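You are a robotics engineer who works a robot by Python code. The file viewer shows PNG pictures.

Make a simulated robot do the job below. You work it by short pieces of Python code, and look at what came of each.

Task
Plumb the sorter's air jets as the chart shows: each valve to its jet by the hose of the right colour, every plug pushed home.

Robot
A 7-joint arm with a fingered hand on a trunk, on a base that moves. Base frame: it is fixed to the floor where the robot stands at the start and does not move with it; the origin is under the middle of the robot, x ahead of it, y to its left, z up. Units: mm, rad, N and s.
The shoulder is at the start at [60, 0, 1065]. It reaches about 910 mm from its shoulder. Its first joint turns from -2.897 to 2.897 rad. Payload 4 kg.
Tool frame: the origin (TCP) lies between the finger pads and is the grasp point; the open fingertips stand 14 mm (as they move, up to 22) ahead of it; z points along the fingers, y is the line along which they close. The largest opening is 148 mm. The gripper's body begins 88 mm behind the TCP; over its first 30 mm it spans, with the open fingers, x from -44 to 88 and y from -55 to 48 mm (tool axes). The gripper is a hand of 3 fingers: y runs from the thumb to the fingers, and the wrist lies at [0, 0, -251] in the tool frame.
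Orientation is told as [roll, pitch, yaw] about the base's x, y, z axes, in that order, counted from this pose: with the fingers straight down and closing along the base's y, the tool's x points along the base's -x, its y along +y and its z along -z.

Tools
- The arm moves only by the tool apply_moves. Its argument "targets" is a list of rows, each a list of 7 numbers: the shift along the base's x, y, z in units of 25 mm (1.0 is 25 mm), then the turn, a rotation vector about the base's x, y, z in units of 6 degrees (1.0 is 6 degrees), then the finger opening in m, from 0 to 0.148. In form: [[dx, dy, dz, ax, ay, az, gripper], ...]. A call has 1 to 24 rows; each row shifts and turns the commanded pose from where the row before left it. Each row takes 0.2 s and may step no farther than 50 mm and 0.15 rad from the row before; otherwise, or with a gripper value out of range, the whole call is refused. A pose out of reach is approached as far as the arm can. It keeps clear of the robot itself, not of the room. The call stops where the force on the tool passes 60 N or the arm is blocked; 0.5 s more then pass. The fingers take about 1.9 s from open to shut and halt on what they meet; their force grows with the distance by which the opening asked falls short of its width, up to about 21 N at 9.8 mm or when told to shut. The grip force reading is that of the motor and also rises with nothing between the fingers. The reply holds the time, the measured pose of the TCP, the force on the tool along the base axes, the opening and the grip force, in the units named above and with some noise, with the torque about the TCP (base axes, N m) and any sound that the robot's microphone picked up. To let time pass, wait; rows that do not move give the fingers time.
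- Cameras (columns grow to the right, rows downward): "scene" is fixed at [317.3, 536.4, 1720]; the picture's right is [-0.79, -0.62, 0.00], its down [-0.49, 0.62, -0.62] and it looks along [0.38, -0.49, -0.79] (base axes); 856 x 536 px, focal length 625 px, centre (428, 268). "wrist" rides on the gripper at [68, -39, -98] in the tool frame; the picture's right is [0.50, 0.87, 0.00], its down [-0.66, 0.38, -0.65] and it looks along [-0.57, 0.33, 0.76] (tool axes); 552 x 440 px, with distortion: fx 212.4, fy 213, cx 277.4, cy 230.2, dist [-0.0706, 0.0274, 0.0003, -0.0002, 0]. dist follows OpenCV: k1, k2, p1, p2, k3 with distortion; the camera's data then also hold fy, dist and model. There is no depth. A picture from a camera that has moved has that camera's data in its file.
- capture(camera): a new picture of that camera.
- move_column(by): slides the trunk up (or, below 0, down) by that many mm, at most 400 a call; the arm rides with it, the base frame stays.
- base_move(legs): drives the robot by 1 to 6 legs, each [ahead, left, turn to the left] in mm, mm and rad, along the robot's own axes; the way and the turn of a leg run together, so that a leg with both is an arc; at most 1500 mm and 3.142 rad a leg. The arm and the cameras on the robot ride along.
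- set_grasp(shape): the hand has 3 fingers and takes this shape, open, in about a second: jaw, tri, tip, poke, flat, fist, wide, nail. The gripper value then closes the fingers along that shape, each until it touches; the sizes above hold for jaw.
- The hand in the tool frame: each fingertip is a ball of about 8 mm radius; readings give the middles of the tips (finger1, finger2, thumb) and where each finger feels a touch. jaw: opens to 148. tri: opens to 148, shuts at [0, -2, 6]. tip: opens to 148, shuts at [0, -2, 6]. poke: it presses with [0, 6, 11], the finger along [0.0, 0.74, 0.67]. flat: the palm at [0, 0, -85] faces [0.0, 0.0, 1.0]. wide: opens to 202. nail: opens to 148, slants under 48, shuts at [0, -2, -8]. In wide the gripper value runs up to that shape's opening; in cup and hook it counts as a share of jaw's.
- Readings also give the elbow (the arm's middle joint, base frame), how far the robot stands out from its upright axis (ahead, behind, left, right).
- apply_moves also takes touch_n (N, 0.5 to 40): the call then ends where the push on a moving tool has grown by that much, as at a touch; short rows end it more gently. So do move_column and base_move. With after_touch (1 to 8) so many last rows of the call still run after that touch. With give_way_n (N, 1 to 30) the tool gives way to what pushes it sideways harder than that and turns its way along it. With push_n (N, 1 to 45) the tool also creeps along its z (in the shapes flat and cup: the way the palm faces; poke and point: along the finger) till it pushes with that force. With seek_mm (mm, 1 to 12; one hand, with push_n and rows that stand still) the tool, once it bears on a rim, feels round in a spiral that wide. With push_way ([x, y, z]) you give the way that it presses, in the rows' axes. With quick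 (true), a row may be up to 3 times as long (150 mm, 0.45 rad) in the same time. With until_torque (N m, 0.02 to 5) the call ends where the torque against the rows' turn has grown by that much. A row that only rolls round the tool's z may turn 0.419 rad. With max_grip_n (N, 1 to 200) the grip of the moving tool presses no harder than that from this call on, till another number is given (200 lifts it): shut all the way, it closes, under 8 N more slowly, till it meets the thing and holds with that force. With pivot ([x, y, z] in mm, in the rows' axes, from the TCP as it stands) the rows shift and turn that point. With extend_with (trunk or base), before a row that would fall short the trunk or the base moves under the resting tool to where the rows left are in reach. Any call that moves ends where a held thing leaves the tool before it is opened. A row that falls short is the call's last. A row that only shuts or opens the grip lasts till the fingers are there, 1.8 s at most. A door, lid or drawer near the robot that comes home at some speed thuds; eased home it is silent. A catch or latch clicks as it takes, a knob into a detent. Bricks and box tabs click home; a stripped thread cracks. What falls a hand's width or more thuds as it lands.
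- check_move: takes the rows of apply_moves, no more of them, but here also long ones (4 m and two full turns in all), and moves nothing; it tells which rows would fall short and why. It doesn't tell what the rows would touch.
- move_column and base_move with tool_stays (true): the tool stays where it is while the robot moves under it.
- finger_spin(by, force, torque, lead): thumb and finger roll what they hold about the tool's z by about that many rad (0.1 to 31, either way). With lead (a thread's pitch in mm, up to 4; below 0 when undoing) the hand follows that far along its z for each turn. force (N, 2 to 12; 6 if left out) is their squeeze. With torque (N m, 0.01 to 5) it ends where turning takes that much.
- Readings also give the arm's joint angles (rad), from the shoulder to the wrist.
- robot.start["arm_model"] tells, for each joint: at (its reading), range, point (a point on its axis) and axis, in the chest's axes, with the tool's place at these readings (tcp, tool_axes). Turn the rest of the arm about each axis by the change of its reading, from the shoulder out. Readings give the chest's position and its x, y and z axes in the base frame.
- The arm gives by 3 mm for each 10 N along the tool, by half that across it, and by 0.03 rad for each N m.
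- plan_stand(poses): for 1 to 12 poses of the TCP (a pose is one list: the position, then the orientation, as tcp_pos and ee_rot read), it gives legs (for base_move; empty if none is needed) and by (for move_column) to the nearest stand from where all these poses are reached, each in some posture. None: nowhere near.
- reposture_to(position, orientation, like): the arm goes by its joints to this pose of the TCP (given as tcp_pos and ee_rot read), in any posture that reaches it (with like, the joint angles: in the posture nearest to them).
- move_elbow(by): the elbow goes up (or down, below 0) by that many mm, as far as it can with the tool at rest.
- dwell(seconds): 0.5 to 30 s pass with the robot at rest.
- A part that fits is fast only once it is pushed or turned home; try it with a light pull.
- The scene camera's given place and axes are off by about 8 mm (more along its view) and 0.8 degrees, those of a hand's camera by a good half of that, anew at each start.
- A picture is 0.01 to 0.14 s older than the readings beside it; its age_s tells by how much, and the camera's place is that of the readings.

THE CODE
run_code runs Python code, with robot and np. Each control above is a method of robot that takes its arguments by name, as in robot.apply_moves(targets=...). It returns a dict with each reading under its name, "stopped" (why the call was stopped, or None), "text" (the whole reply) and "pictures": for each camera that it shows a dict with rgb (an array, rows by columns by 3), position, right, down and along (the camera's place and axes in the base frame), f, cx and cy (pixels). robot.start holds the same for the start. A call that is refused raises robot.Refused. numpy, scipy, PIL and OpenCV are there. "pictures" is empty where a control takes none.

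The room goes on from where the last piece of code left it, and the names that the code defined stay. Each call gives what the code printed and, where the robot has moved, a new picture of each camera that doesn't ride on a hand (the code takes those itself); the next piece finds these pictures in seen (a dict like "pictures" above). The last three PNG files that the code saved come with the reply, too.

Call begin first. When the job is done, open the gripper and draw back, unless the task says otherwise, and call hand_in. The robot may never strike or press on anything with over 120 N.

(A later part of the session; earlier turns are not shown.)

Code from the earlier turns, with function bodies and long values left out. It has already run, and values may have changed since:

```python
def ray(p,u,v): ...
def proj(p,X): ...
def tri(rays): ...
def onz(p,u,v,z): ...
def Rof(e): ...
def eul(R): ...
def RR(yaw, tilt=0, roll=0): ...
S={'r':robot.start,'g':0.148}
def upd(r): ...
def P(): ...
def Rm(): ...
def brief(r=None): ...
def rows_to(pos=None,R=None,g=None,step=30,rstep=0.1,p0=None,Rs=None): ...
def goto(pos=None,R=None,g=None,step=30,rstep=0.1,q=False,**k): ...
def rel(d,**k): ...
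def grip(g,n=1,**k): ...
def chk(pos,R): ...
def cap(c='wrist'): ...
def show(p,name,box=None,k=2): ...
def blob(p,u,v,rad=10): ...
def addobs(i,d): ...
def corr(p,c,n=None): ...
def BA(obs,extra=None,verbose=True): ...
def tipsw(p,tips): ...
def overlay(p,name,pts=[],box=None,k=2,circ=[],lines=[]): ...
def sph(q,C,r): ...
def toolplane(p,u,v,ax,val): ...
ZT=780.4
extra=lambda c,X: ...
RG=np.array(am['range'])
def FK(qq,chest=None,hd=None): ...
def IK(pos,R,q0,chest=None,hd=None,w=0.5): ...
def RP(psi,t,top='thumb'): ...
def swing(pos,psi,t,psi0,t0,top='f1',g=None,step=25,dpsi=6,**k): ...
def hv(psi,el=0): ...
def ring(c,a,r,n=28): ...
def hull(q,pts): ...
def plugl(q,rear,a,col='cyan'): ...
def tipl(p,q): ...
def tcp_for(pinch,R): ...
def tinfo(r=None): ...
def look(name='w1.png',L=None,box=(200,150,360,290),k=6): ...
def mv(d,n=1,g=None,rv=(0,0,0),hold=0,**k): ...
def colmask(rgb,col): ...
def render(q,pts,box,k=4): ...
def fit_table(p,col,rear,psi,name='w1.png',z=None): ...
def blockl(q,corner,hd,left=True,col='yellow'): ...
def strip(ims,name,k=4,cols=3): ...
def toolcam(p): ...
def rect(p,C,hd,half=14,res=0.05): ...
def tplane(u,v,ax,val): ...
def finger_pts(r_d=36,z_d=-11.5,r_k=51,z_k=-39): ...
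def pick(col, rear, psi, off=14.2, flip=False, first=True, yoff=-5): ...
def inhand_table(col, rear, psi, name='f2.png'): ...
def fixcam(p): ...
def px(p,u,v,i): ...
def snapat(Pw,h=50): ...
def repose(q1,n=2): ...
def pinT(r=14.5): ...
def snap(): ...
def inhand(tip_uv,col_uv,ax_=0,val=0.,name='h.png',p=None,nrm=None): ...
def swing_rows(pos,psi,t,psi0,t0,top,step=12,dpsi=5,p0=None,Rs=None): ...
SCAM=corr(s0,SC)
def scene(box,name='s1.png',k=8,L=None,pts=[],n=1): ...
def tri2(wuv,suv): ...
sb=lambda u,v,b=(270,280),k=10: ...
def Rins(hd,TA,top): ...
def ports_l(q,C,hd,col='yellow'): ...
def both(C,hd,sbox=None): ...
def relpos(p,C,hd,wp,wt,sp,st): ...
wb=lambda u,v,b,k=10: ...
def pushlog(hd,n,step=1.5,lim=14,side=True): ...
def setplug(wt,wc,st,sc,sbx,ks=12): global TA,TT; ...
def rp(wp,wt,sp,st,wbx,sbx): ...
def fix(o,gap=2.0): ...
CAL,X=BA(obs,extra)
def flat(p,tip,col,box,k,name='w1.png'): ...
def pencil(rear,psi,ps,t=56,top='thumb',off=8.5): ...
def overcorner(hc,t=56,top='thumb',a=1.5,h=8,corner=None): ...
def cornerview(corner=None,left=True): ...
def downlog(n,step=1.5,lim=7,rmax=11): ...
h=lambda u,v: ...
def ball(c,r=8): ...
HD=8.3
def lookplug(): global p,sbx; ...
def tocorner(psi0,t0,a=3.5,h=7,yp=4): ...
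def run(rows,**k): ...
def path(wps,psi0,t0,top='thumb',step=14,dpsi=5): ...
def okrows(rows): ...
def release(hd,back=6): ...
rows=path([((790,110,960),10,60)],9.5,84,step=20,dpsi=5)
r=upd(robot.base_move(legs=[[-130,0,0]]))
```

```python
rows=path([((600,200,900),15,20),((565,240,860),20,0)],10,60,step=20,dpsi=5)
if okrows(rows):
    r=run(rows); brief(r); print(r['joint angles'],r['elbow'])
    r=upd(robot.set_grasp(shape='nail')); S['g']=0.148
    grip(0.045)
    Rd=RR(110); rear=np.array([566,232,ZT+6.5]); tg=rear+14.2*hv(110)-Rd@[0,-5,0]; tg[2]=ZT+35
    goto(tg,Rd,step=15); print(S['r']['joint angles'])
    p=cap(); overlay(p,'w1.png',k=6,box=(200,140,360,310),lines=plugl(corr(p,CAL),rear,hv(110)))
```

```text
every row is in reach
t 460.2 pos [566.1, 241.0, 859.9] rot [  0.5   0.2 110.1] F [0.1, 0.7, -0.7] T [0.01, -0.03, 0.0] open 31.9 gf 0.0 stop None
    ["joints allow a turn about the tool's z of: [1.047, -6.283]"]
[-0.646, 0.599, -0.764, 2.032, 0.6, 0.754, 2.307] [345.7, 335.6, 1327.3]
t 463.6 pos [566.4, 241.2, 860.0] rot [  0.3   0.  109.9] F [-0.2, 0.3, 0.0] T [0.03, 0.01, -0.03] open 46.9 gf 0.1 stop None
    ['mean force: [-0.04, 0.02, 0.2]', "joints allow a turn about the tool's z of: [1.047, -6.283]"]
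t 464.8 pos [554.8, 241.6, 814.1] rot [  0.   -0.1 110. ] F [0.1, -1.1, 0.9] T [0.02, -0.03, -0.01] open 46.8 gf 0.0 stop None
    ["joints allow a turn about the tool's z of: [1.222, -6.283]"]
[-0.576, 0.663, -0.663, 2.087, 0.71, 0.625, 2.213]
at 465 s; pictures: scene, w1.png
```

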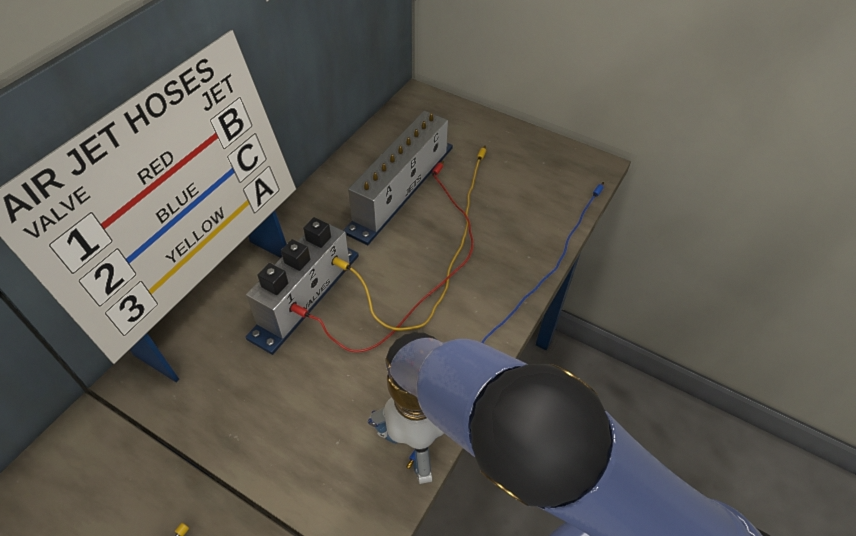

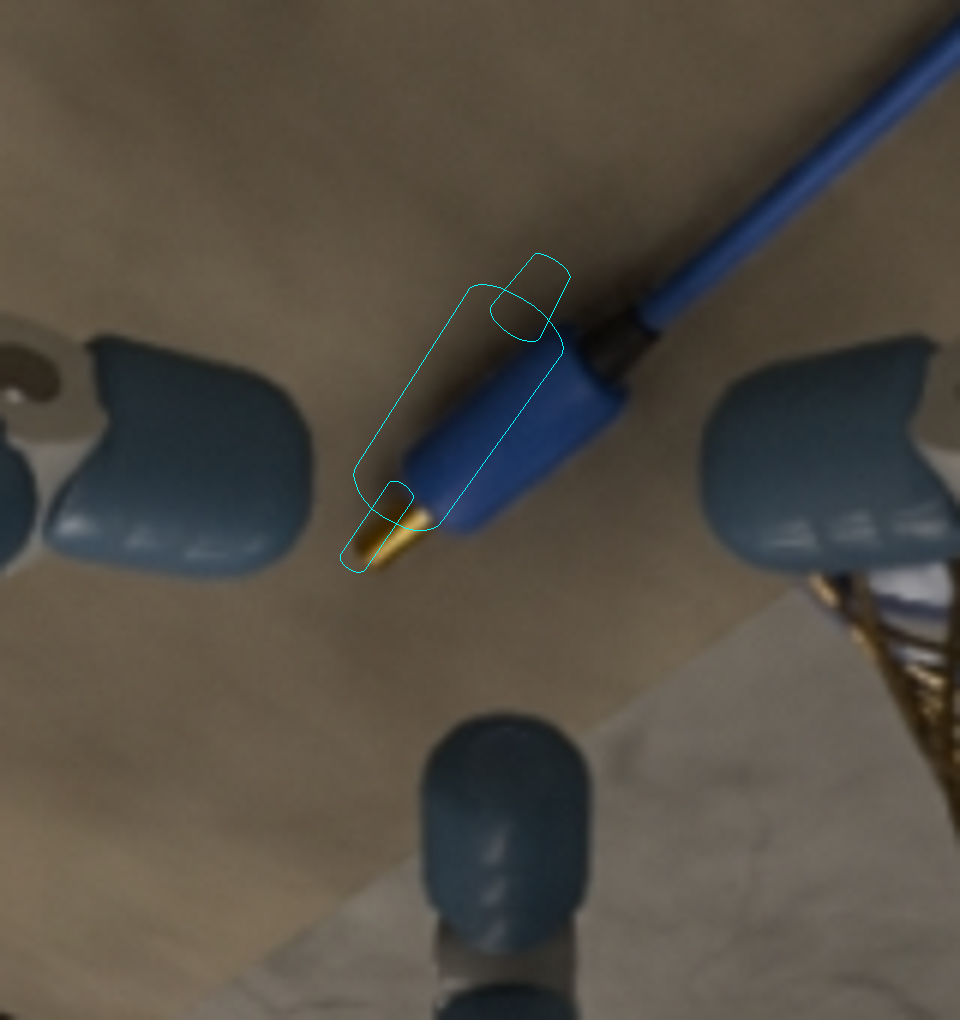

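```python
bx=(200,140,360,310)
rear,psi=flat(p,(363,555),(650,322),bx,6)
q=corr(p,CAL); print(onz(q,*wb(205,1000,bx,6),ZT),onz(q,*wb(790,595,bx,6),ZT))
print(S['r']['fingertips'])
for nm,uv in dict(r1=(358,351),r2=(400,322),r3=(440,288),y1=(372,305),y2=(402,329),y3=(432,315),b1=(436,425),b2=(463,380),b3=(484,340),b4=(553,270)).items(): print(nm,onz(SCAM,*uv,ZT+2.5))
```

```text
tip [551.64 269.67 786.9 ] col [556.   220.18 786.9 ] len 49.68195541761374 rear [555.31 227.99 786.9 ] psi 95.03777032551208
[481.75 381.48 780.4 ] [502.44 232.59 780.4 ]
[[26.2, 14.8, -8.3], [-25.7, 14.8, -8.2], [-0.3, -30.2, -8.1]]
r1 [750.67 167.45 782.9 ]
r2 [733.58  76.08 782.9 ]
r3 [725.19 -28.76 782.9 ]
y1 [796.75  80.4  782.9 ]
y2 [721.27  85.07 782.9 ]
y3 [698.93  27.97 782.9 ]
b1 [562.5  188.52 782.9 ]
b2 [577.27  97.14 782.9 ]
b3 [595.78  11.1  782.9 ]
b4 [ 585.13 -200.27  782.9 ]
at 465 s; pictures: w1.png
```

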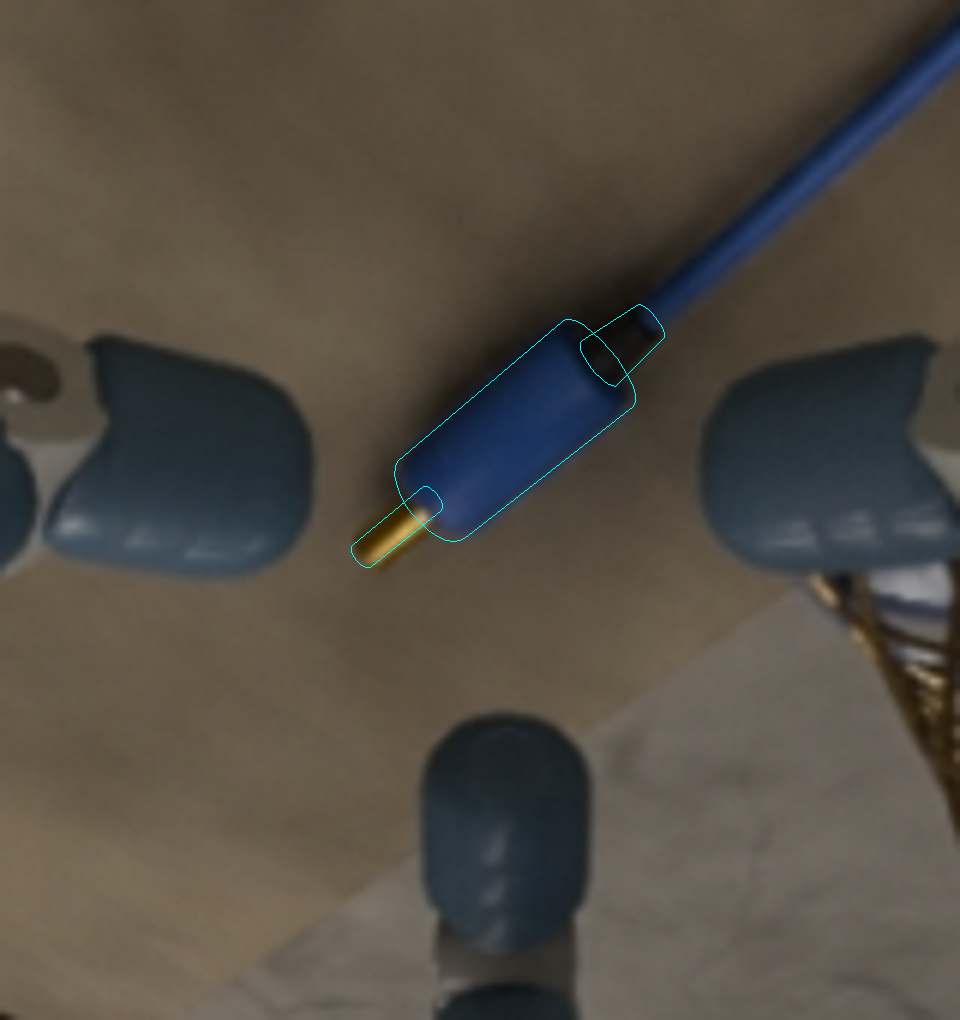

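```python
def nailgrip():
    ims=[snap()]
    mv([0,0,-12],8,touch_n=3)
    r=run([[0,0,0,0,0,0,S['g']]]*2+[[0,0,0,0,0,0,0]]*4,max_grip_n=5,push_n=3); brief(r); tinfo(); ims.append(snap())
    mv([0,0,12],3,hold=1); ims.append(snap()); strip(ims,'w2.png')
pick('blue',rear,psi,flip=True,first=False)
p=cap(); overlay(p,'w1.png',k=6,box=(200,140,360,310),lines=plugl(corr(p,CAL),rear,hv(psi)))
nailgrip()
```

```text
t 466.1 pos [550.8, 242.5, 789.8] rot [ 0.1 -0.2 95.4] F [-0.3, 0.2, -0.4] T [-0.02, 0.0, -0.02] open 32.7 gf 0.0 stop None
    ["joints allow a turn about the tool's z of: [0.873, -6.283]"]
t 468.0 pos [549.0, 243.8, 779.2] rot [ 0.1 -0.2 95.5] F [0.2, 0.5, 1.1] T [-0.02, 0.02, 0.02] open 33.2 gf 0.2 stop stopped in row 7: the force on the tool changed by as much as was asked; the commanded pose now lies on the row's line, as far along as the tool got
    ['touch: [[18.1, 9.0, 0.1], -, -]', "joints allow a turn about the tool's z of: [0.873, -6.283]", "stopped in row 7: the force on the tool changed by as much as was asked; the commanded pose now lies on the row's line, as far along as the tool got"]
tips [[21.1, 12.4, -8.3], [-21.9, 11.8, -7.8], [0.1, -25.3, -7.7]] touch [[18.1, 9.0, 0.1], None, None] meanF None
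t 469.9 pos [550.9, 243.8, 779.3] rot [-0.1 -0.2 95.5] F [-0.2, 0.3, 1.8] T [0.02, 0.0, -0.03] open 18.9 gf 3.2 stop None
    ['mean force: [-0.12, -0.18, 2.06]', 'touch: [[12.0, 1.0, -9.1], [-10.3, 2.9, -8.5], [-0.5, -13.2, -8.5]]', "joints allow a turn about the tool's z of: [0.873, -6.283]"]
tips [[13.4, 6.9, -8.9], [-14.4, 8.9, -9.0], [-0.2, -17.5, -8.2]] touch [[12.0, 1.0, -9.1], [-10.3, 2.9, -8.5], [-0.5, -13.2, -8.5]] meanF [-0.12, -0.18, 2.06]
t 470.8 pos [550.4, 243.4, 790.0] rot [-0.1 -0.2 95.5] F [-0.3, -0.8, -0.7] T [-0.02, 0.01, -0.01] open 18.6 gf 3.2 stop None
    ['touch: [[13.3, 1.3, -9.4], [-10.3, 3.2, -8.9], [-0.3, -11.1, -8.7]]', "joints allow a turn about the tool's z of: [0.873, -6.283]"]
tips [[13.8, 7.9, -9.4], [-13.7, 8.2, -9.1], [-0.2, -17.5, -8.2]] touch [[13.3, 1.3, -9.4], [-10.3, 3.2, -8.9], [-0.3, -11.1, -8.7]] meanF None
at 471 s; pictures: scene, w1.png, w2.png
```

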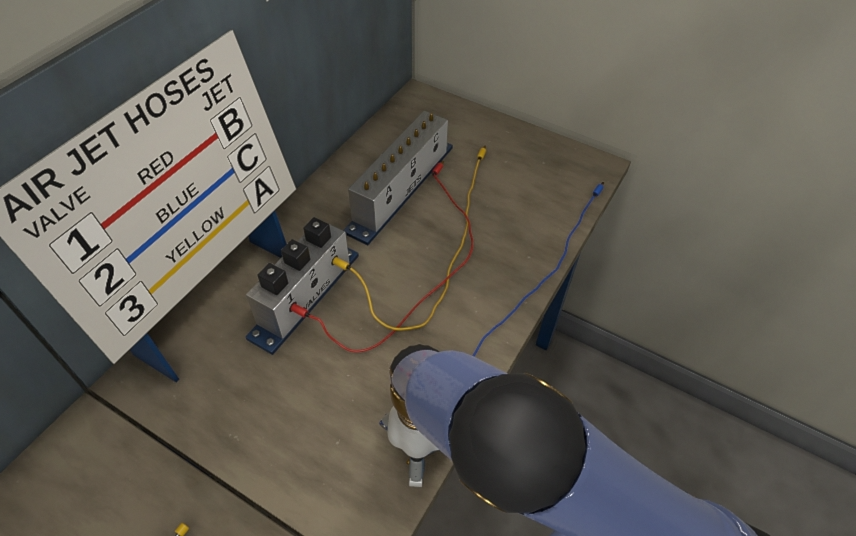

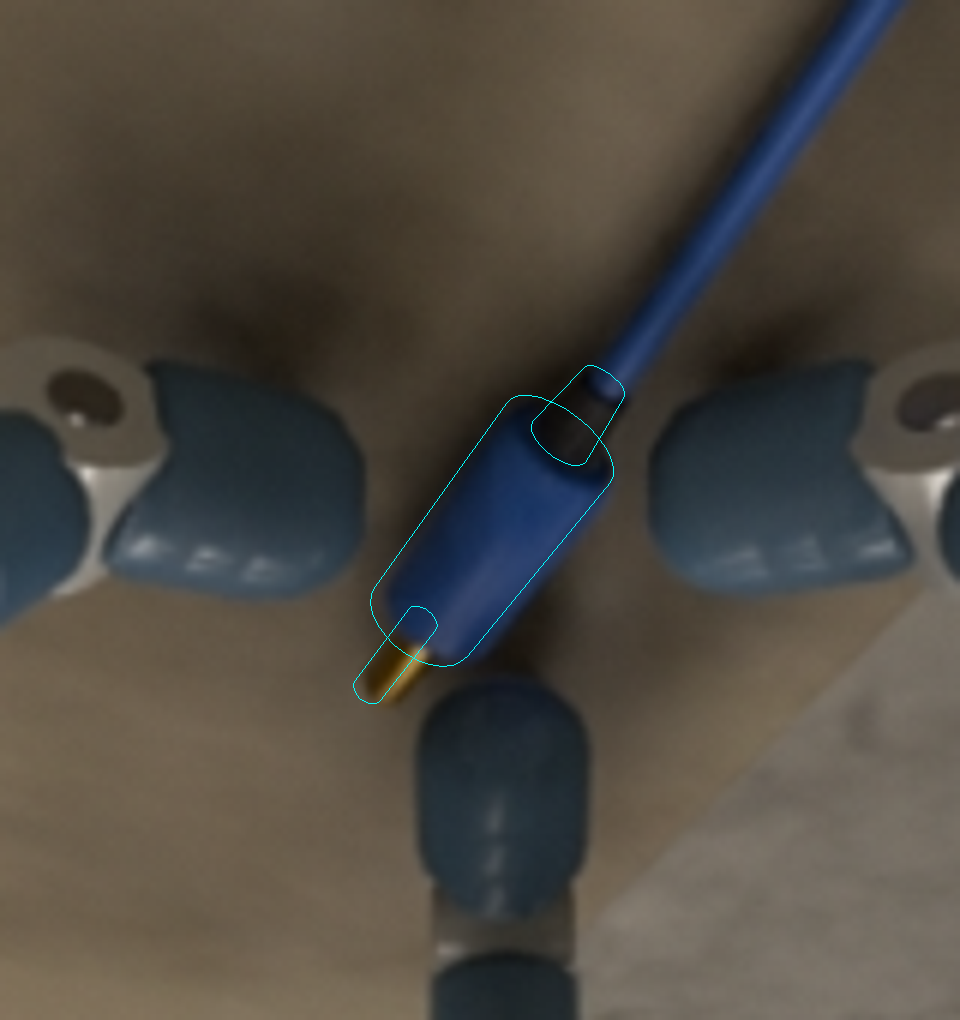

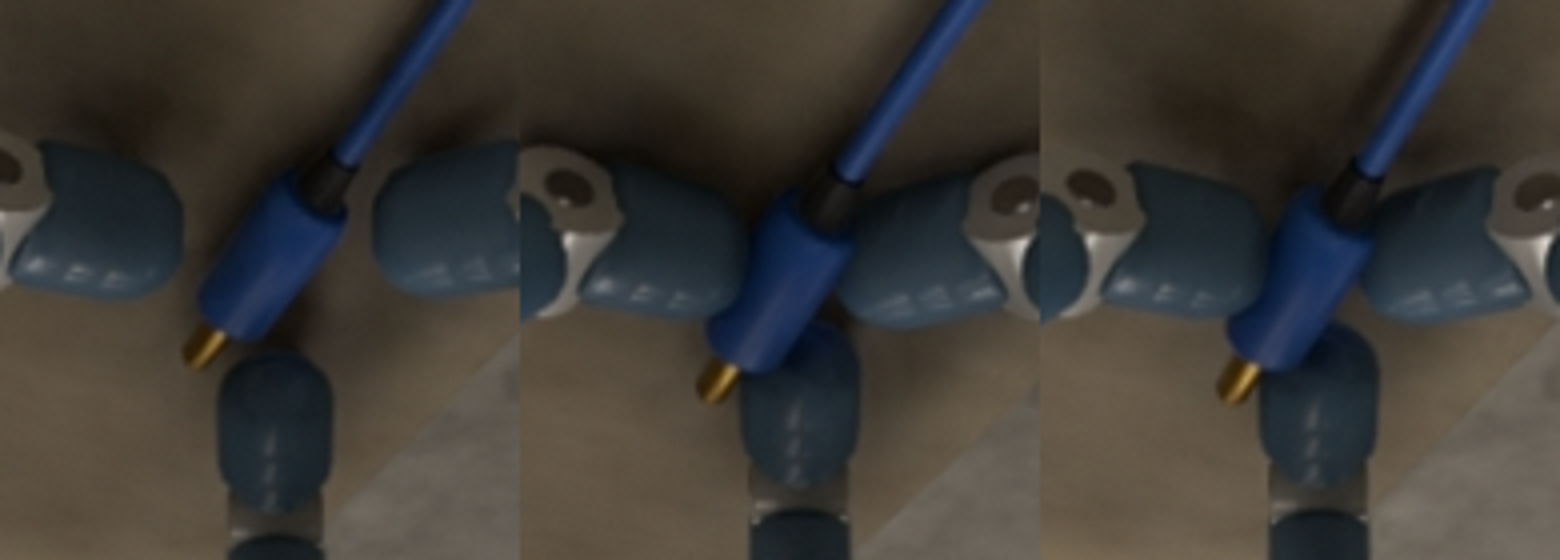

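```python
def flatpath(wps,y0,z=None,step=15,dy=5):
    # top-down; wps: (x,y,yaw)
    z=P()[2] if z is None else z
    return path([((x,y,z),yw-90,0) for x,y,yw in wps],y0-90,0,step=step,dpsi=dy)
rows=flatpath([(610,245,70),(685,222,35)],95.5,z=791)
if okrows(rows):
    r=run(rows); brief(r); tinfo(); print(r['joint angles']); ims=[snap()]
    mv([0,0,-14],8,touch_n=2.5); ims.append(snap())
    grip(0.024,2); grip(0.036,2); ims.append(snap())
    mv([0,0,40],4); ims.append(snap()); strip(ims,'w2.png',cols=2)
    p=cap(); overlay(p,'w1.png',k=6,box=(200,140,360,310))
```

```text
would fall short: row 11, 12, 13 (row 11: joint 7 at its end (1 is at the shoulder); short by 10.0 mm and 0.07 rad; another posture of the arm reaches the last pose; with extend_with the robot looks for a place from which the rows are in reach)
at 471 s; pictures: scene
```

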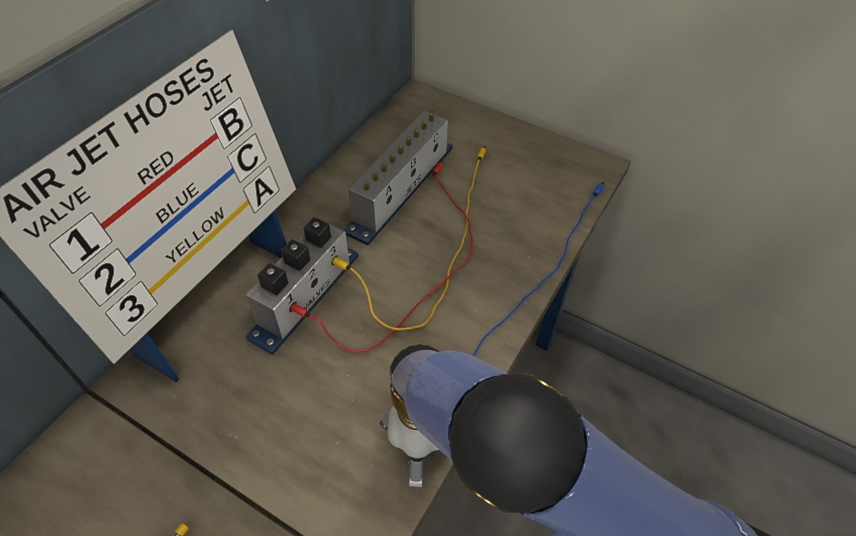

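```python
q0=np.array([0.0,0.8,-0.5,2.2,2.2,1.2,0.6])
for ps in (50,45,35):
    qq,e=IK(np.array([680,200,798.]),RP(ps,56),q0); print(ps,qq,round(e,2))
rows=flatpath([(610,240,72),(680,205,47)],95.5,z=791)
if okrows(rows):
    r=run(rows); brief(r); tinfo(); print(r['joint angles']); ims=[snap()]
    mv([0,0,-14],8,touch_n=2.5); ims.append(snap())
    grip(0.024,2); grip(0.036,2); ims.append(snap())
    mv([0,0,40],4); ims.append(snap()); strip(ims,'w2.png',cols=2)
    p=cap(); overlay(p,'w1.png',k=6,box=(200,140,360,310))
```

```text
50 [ 0.02  1.04 -0.54  1.88  1.84  1.32  0.45] 0.0
45 [ 0.    1.01 -0.52  1.95  1.92  1.28  0.44] 0.0
35 [-0.04  0.97 -0.5   2.07  2.12  1.22  0.41] 0.0
would fall short: row 11 (row 11: joint 7 at its end (1 is at the shoulder); short by 7.0 mm and 0.035 rad; another posture of the arm reaches the last pose; with extend_with the robot looks for a place from which the rows are in reach)
at 471 s; pictures: scene
```

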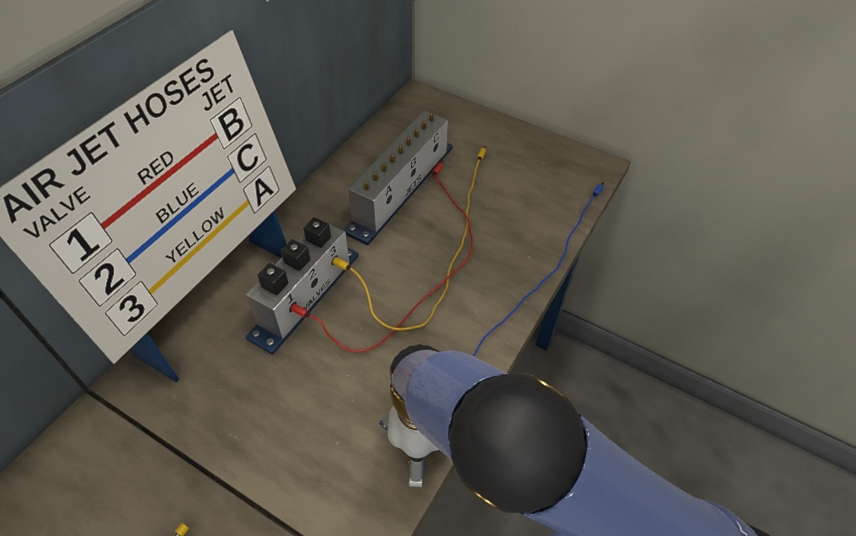

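```python
rows=flatpath([(610,240,75),(680,215,52)],95.5,z=791)
if okrows(rows):
    r=run(rows); brief(r); tinfo(); print(r['joint angles']); ims=[snap()]
    mv([0,0,-14],8,touch_n=2.5); ims.append(snap())
    grip(0.024,2); grip(0.036,2); ims.append(snap())
    mv([0,0,40],4); ims.append(snap()); strip(ims,'w2.png',cols=2)
    p=cap(); overlay(p,'w1.png',k=6,box=(200,140,360,310))
```

```text
every row is in reach
t 473.3 pos [683.3, 214.4, 792.4] rot [-0.2  0.2 51.8] F [-0.8, 0.2, 0.5] T [0.03, -0.06, 0.05] open 18.2 gf 3.6 stop None
    ['touch: [[12.4, 0.1, -9.0], [-10.5, 2.5, -9.1], [1.0, -11.7, -9.2]]', "joints allow a turn about the tool's z of: [0.0, -6.283]"]
tips [[13.4, 6.9, -8.8], [-13.6, 7.8, -9.1], [0.5, -16.9, -8.4]] touch [[12.4, 0.1, -9.0], [-10.5, 2.5, -9.1], [1.0, -11.7, -9.2]] meanF None
[-0.696, 1.368, -1.306, 1.555, 1.354, 1.309, 3.011]
t 475.8 pos [681.0, 214.8, 778.8] rot [-0.2  0.1 51.8] F [-0.3, 0.7, 1.2] T [0.0, -0.02, 0.02] open 18.1 gf 3.8 stop stopped in row 8: the force on the tool changed by as much as was asked; the commanded pose now lies on the row's line, as far along as the tool got
    ['touch: [[12.7, 1.1, -9.2], [-10.2, 4.2, -6.9], [0.4, -12.9, -9.5]]', "joints allow a turn about the tool's z of: [0.0, -6.283]", "stopped in row 8: the force on the tool changed by as much as was asked; the commanded pose now lies on the row's line, as far along as the tool got"]
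tips [[13.4, 6.9, -8.8], [-14.2, 7.8, -9.2], [0.5, -16.9, -8.4]] touch [[12.7, 1.1, -9.2], [-10.2, 4.2, -6.9], [0.4, -12.9, -9.5]] meanF None
t 477.0 pos [681.0, 214.8, 778.7] rot [-0.2  0.1 51.8] F [-0.1, -0.7, -0.8] T [0.0, 0.04, -0.02] open 23.4 gf 0.1 stop None
    ['mean force: [-0.22, 0.0, 0.85]', "joints allow a turn about the tool's z of: [0.0, -6.283]"]
t 478.3 pos [681.1, 214.7, 779.2] rot [-0.2  0.1 51.8] F [0.4, -1.0, 1.7] T [0.0, 0.05, -0.02] open 35.9 gf 0.1 stop None
    ['mean force: [0.13, -0.01, 1.09]', 'touch: [[17.3, 13.5, -0.4], [-17.1, 11.0, -0.3], -]', "joints allow a turn about the tool's z of: [0.0, -6.283]"]
t 479.5 pos [680.1, 214.7, 819.2] rot [-0.2  0.1 51.8] F [0.8, -0.2, -0.8] T [-0.01, -0.02, -0.04] open 37.4 gf 0.1 stop None
    ["joints allow a turn about the tool's z of: [0.0, -6.283]"]
tips [[23.4, 14.3, -8.1], [-23.7, 12.8, -8.0], [-0.1, -27.3, -9.8]] touch None meanF None
at 480 s; pictures: scene, w2.png, w1.png
```

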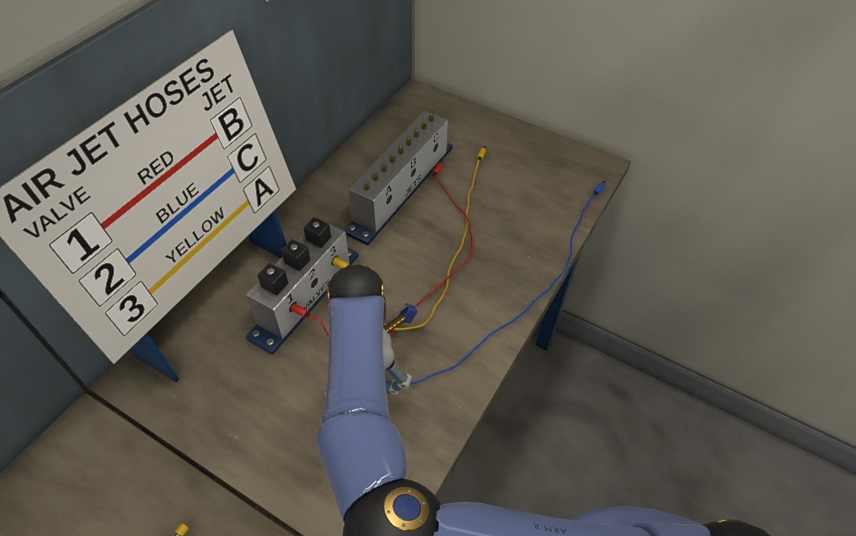

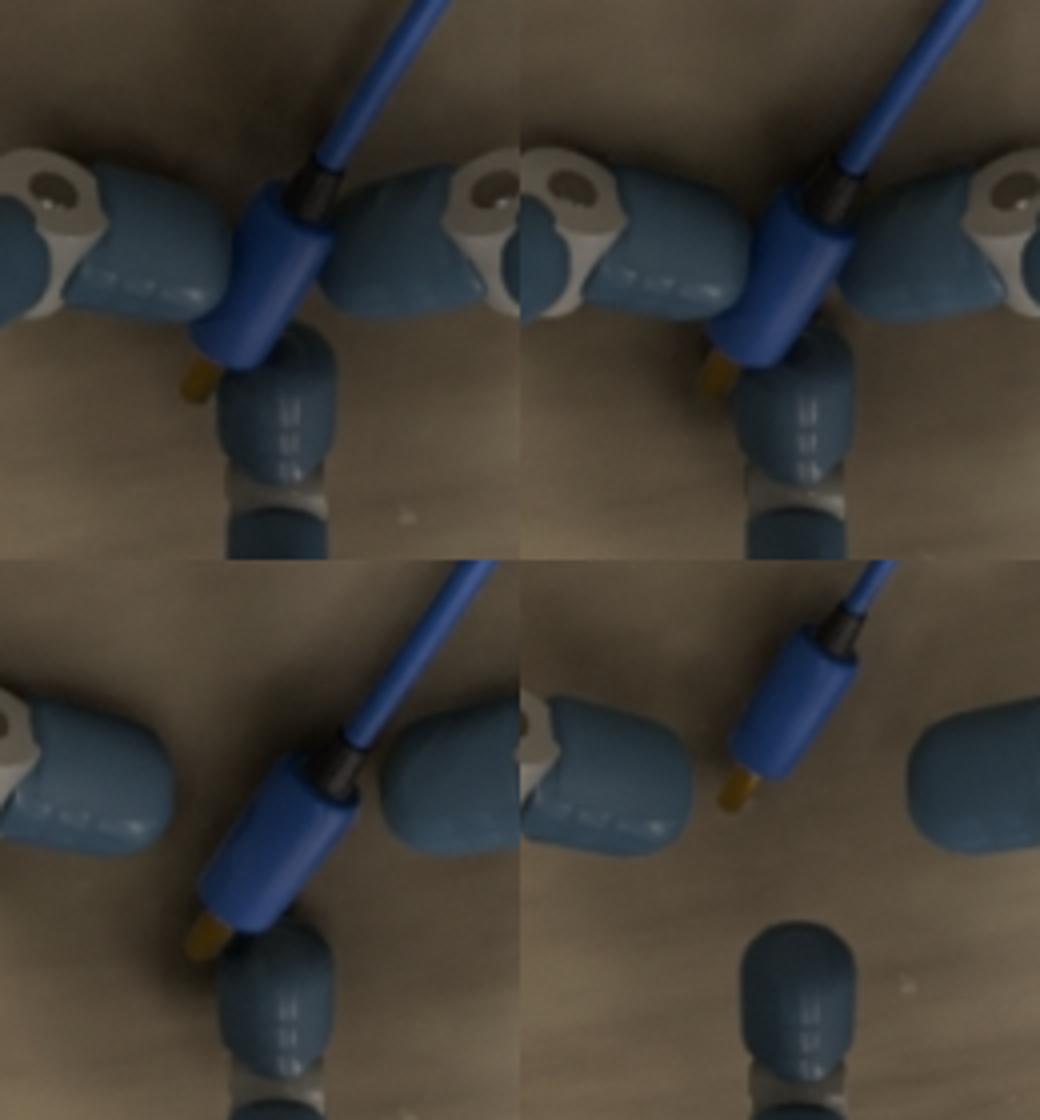

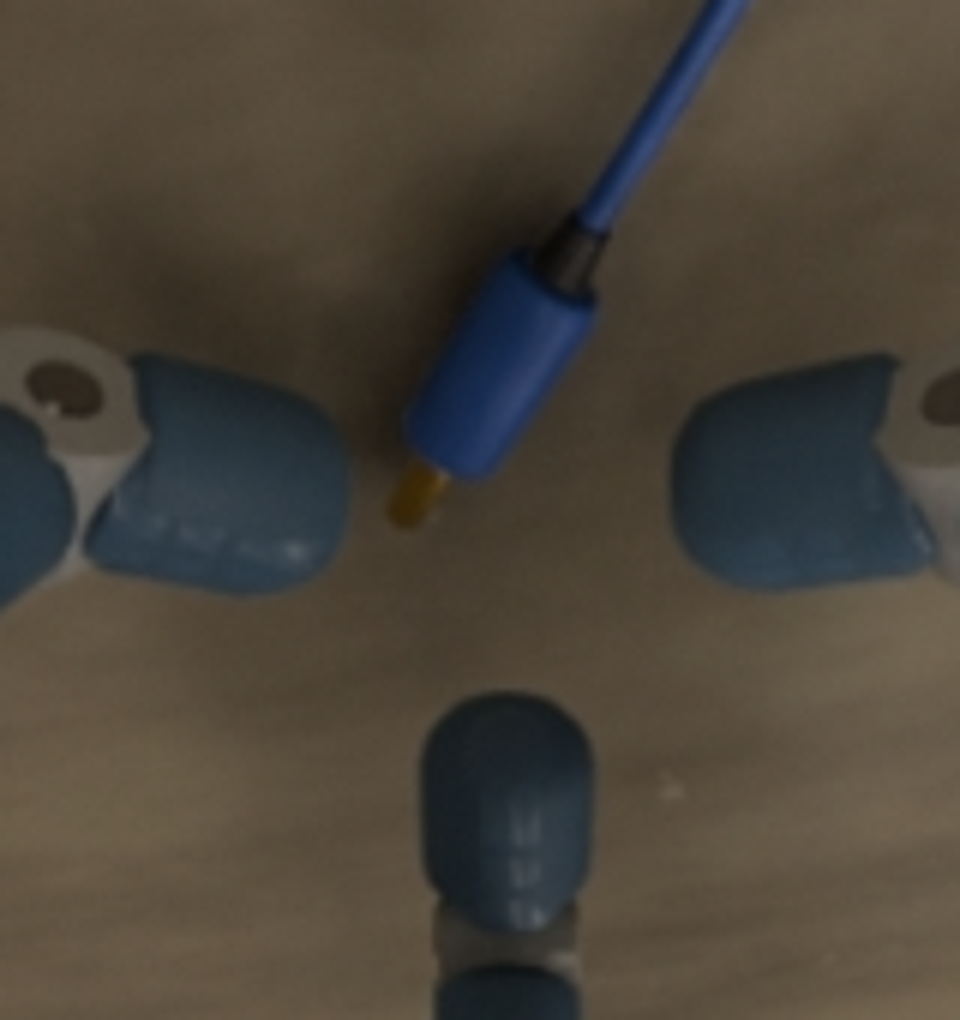

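```python
rear,psi=flat(p,(404,516),(592,228),(200,140,360,310),6,'f1.png')
mv([0,0,60],3)
r=upd(robot.set_grasp(shape='jaw')); S['g']=0.148; grip(0.03)
ps=psi-2; Rg=RP(ps,56); pin=rear+8.5*hv(psi); pin[2]=ZT+8.4; tg=pin-Rg@pinT()
rows=path([((675,205,880),ps-10,5),((675,205,870),ps,56),(tg+[0,0,11],ps,56)],51.8-90,0,dpsi=6)
if okrows(rows):
    r=run(rows); brief(r); print(r['joint angles'],r['elbow'])
    p=cap(); q=corr(p,CAL); overlay(p,'w1.png',k=7,box=(215,165,345,305),lines=plugl(q,rear,hv(psi)))
```

```text
tip [696.23 231.38 786.9 ] col [667.56 193.28 786.9 ] len 47.683685071379294 rear [671.67 198.75 786.9 ] psi 53.03110356641331
t 480.6 pos [681.4, 214.4, 879.9] rot [-0.2  0.1 51.8] F [0.1, -0.7, -0.6] T [0.03, -0.01, 0.02] open 37.4 gf 0.0 stop None
    ["joints allow a turn about the tool's z of: [0.0, -6.283]"]
tips [[23.4, 14.3, -8.1], [-23.7, 12.8, -8.0], [-0.1, -27.3, -9.8]] touch None meanF None
t 484.4 pos [681.5, 214.4, 880.0] rot [-0.2  0.1 51.8] F [-0.1, -0.3, -0.1] T [0.01, 0.02, 0.01] open 29.5 gf 0.0 stop None
    ['mean force: [-0.16, 0.06, 0.21]', "joints allow a turn about the tool's z of: [0.0, -6.283]"]
every row is in reach
t 490.8 pos [674.8, 204.7, 809.0] rot [-55.7  -0.1 140.8] F [0.2, 0.2, 0.3] T [-0.02, 0.04, 0.01] open 29.9 gf 0.1 stop None
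    ["joints allow a turn about the tool's z of: [2.443, -3.84]"]
[-0.281, 1.248, -0.939, 1.908, 2.051, 1.665, 0.586] [480.6, 290.5, 1148.4]
at 491 s; pictures: scene, f1.png, w1.png
```

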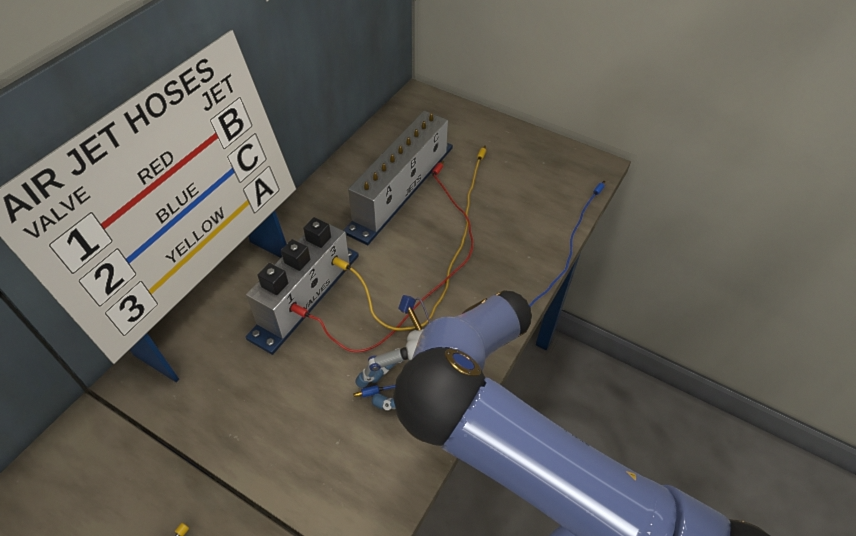

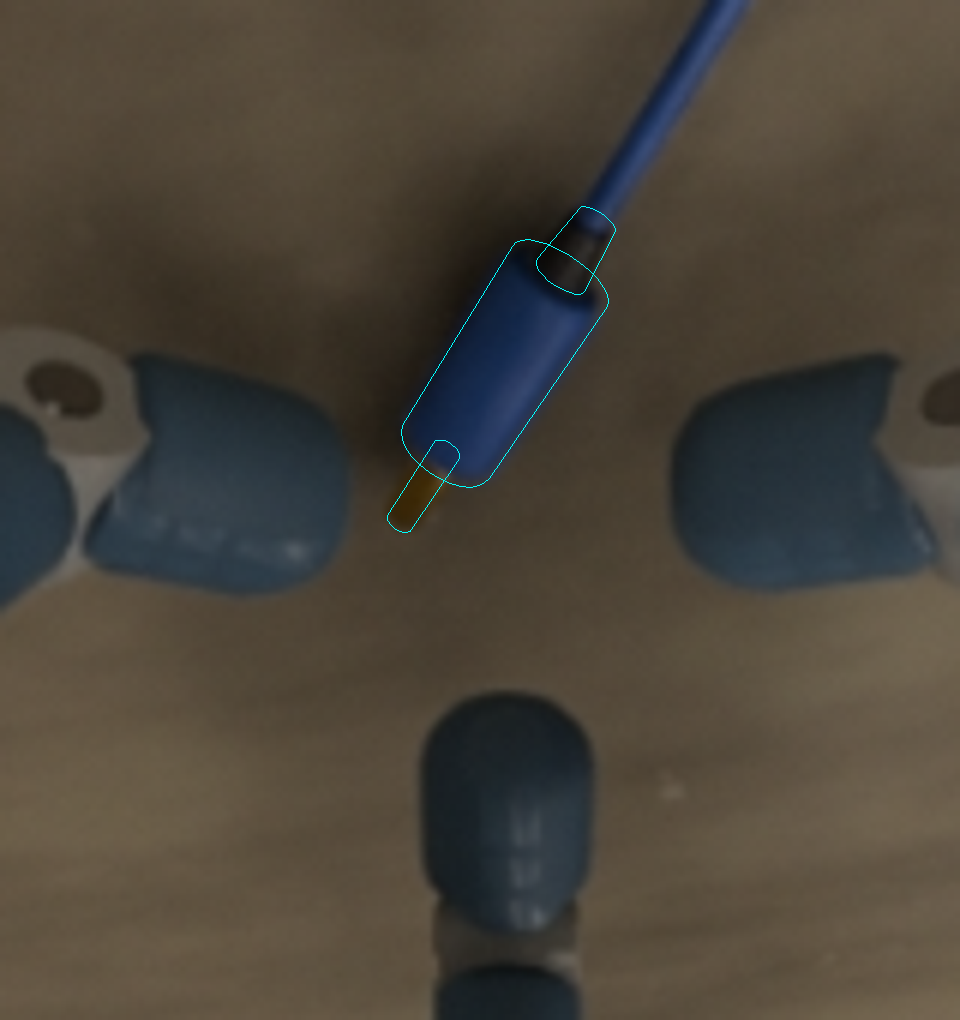

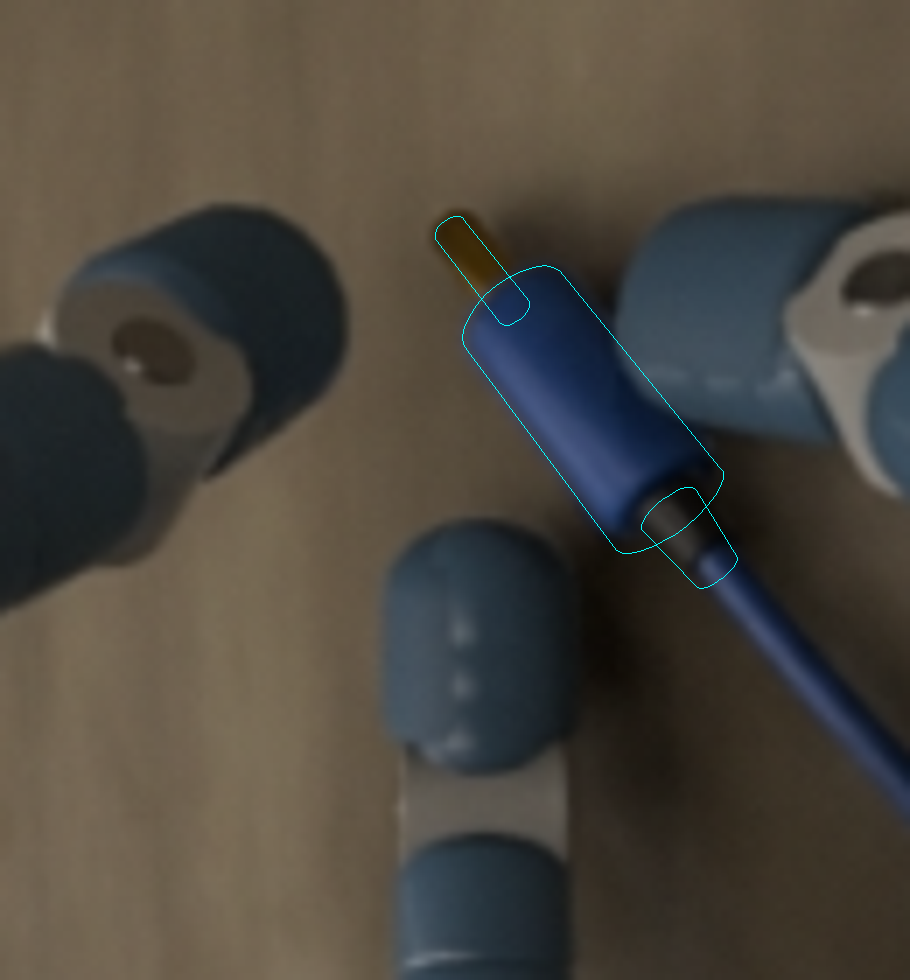

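```python
rear,psi=flat(p,(452,225),(713,563),(215,165,345,305),7,'f1.png')
HC=-49; TC=65; tgc,Rc=tocorner(0,0,a=2.5,h=7,yp=7.5)
wps=[((690,200,830),ps,56),((760,130,880),20,56),((850,10,920),-20,56),(tgc+[0,0,14],HC,56),(tgc,HC,TC)]
rows=path(wps,ps,56,dpsi=5); okrows(rows)
def simpath(wps,psi0,t0,q=None,chest=None,top='thumb',p0=None):
    q=np.array(S['r']['joint angles']) if q is None else q; p0=P() if p0 is None else np.array(p0,float)
    for pos,ps_,t in wps:
        for a in np.linspace(0,1,7)[1:]:
            q,e=IK(p0+a*(np.array(pos)-p0),RP(psi0+a*(ps_-psi0),t0+a*(t-t0),top),q,chest,None if chest is None else 0,w=.3)
        print(np.round(pos),ps_,t,q,round(e,1)); p0=np.array(pos,float);psi0,t0=ps_,t
    return q
simpath(wps+[((893,-36,915),HC,58),((830,60,915),-10,62),(X['v2']-58*hv(8.3),8.3,84),(X['v2']-25*hv(8.3),8.3,84)],ps,56);
```

```text
tip [697.43 232.03 786.9 ] col [667.64 192.96 786.9 ] len 49.12530415820409 rear [672.23 198.98 786.9 ] psi 52.671221359395005
tg [902.87 -47.4  904.33]
every row is in reach
[690 200 830] 51.03110356641331 56 [-0.28  1.21 -0.97  1.87  2.02  1.66  0.64] 0.0
[760 130 880] 20 56 [-0.35  1.08 -1.01  1.91  2.25  1.28  0.99] 0.0
[850  10 920] -20 56 [-0.33  1.08 -0.99  1.58  2.27  0.51  1.56] 0.0
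[903. -47. 918.] -49 56 [ 0.06  1.12 -0.3   0.97  2.25 -0.46  1.47] 0.0
[903. -47. 904.] -49 65 [-0.14  1.24 -0.67  1.07  2.11 -0.3   1.91] 0.0
[893 -36 915] -49 58 [-0.04  1.1  -0.43  1.09  2.19 -0.39  1.63] 0.0
[830  60 915] -10 62 [-0.49  1.2  -1.15  1.79  2.58  0.85  1.35] 0.0
[820. 129. 841.] 8.3 84 [-0.06  1.22 -0.46  1.76  2.86  1.39  0.47] 0.0
[853. 133. 841.] 8.3 84 [-0.04  1.24 -0.43  1.64  2.86  1.29  0.47] 0.0
at 491 s; pictures: scene, f1.png
```

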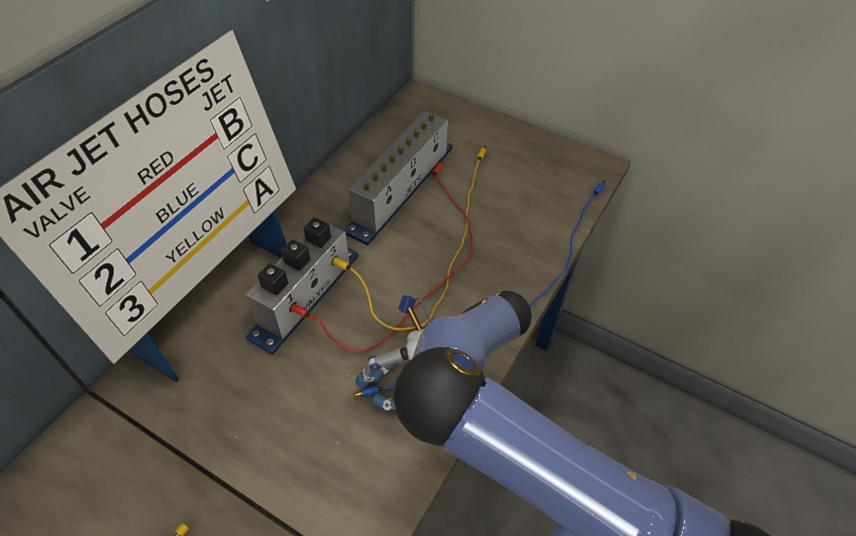

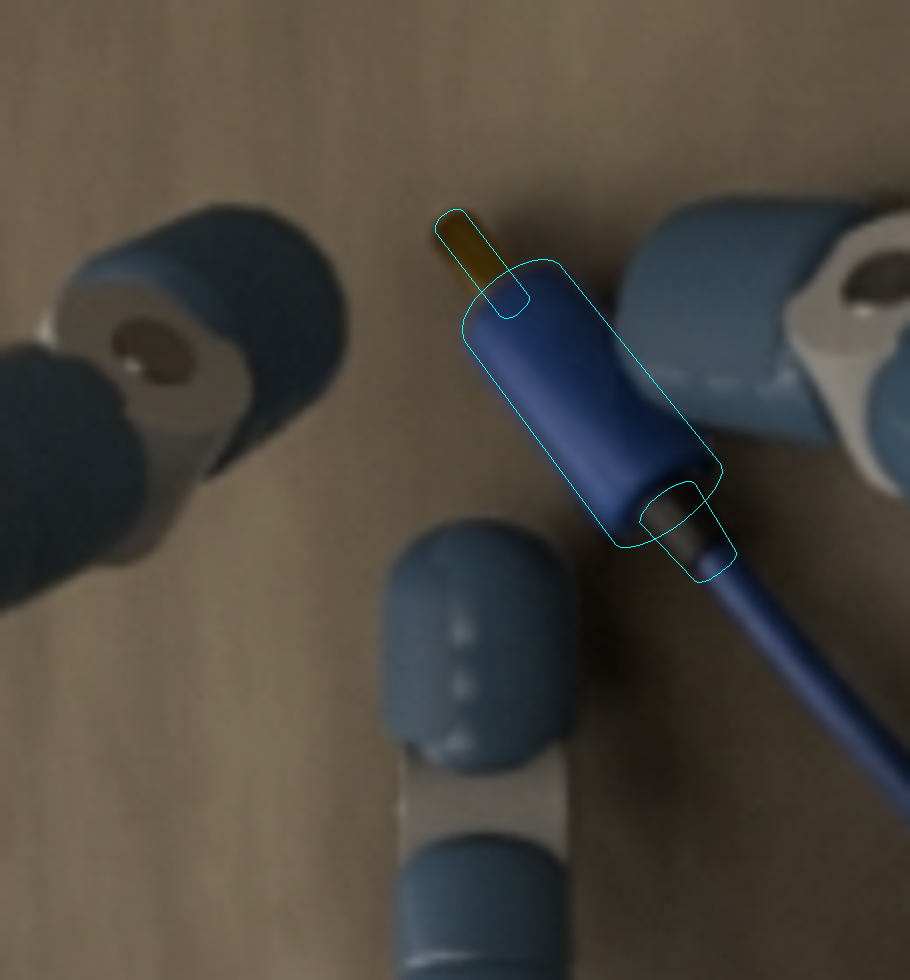

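```python
mv([0,0,30],2)
r=upd(robot.base_move(legs=[[105,60,0]],tool_stays=True)); brief(r); print(r['robot x, y, heading'],r['joint angles'])
Rg=RP(ps,56); pin=rear+8.5*hv(psi); pin[2]=ZT+8.4; tg=pin-Rg@pinT()
goto(tg+[0,0,11],Rg,step=10,touch_n=3); print(S['r']['joint angles'])
okrows(path(wps,ps,56,dpsi=5))
simpath(wps+[((893,-36,915),HC,58),((830,60,915),-10,62),(X['v2']-58*hv(8.3),8.3,84),(X['v2']-25*hv(8.3),8.3,84)],ps,56);
p=cap(); q=corr(p,CAL); overlay(p,'w1.png',k=7,box=(215,165,345,305),lines=plugl(q,rear,hv(psi)))
```

```text
t 491.7 pos [675.3, 203.0, 838.3] rot [-55.5  -0.1 140.7] F [0.6, -0.8, -0.1] T [0.0, 0.01, -0.01] open 29.9 gf 0.1 stop None
    ["joints allow a turn about the tool's z of: [2.443, -3.84]"]
tips [[20.1, 12.7, 5.5], [-19.5, 11.6, 6.0], [-0.2, -22.9, 5.4]] touch None meanF None
t 494.8 pos [676.2, 202.9, 839.4] rot [-55.5  -0.1 140.8] F [-0.1, -0.1, 1.0] T [0.0, -0.02, -0.01] open 29.9 gf 0.0 stop None
[206.3, 288.6, 0.007] [-0.162, 1.243, -1.073, 2.131, 1.864, 1.902, 0.339]
t 496.5 pos [677.2, 206.2, 809.9] rot [-56.2   0.  140.9] F [0.5, 0.2, 0.6] T [-0.02, -0.05, 0.01] open 29.9 gf 0.1 stop None
    ["joints allow a turn about the tool's z of: [2.793, -3.316]"]
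[-0.07, 1.21, -0.922, 2.105, 1.848, 1.784, 0.269]
every row is in reach
[690 200 830] 51.03110356641331 56 [-0.08  1.17 -0.96  2.07  1.82  1.78  0.33] 0.0
[760 130 880] 20 56 [-0.16  1.   -1.    2.14  2.12  1.47  0.72] 0.0
[850  10 920] -20 56 [-0.25  0.97 -1.01  1.9   2.4   0.77  1.23] 0.0
[903. -47. 918.] -49 56 [-0.14  1.02 -0.79  1.49  2.44  0.02  1.5 ] 0.0
[903. -47. 904.] -49 65 [-0.35  1.32 -1.14  1.56  2.74  0.22  1.6 ] 0.0
[893 -36 915] -49 58 [-0.26  1.09 -0.93  1.58  2.54  0.11  1.54] 0.0
[830  60 915] -10 62 [-0.36  1.1  -1.12  2.07  2.57  1.13  1.1 ] 0.0
[820. 129. 841.] 8.3 84 [-0.08  1.32 -0.7   2.    2.86  1.76  0.62] 0.0
[853. 133. 841.] 8.3 84 [-0.07  1.3  -0.67  1.91  2.86  1.66  0.61] 0.0
at 496 s; pictures: scene, w1.png
```

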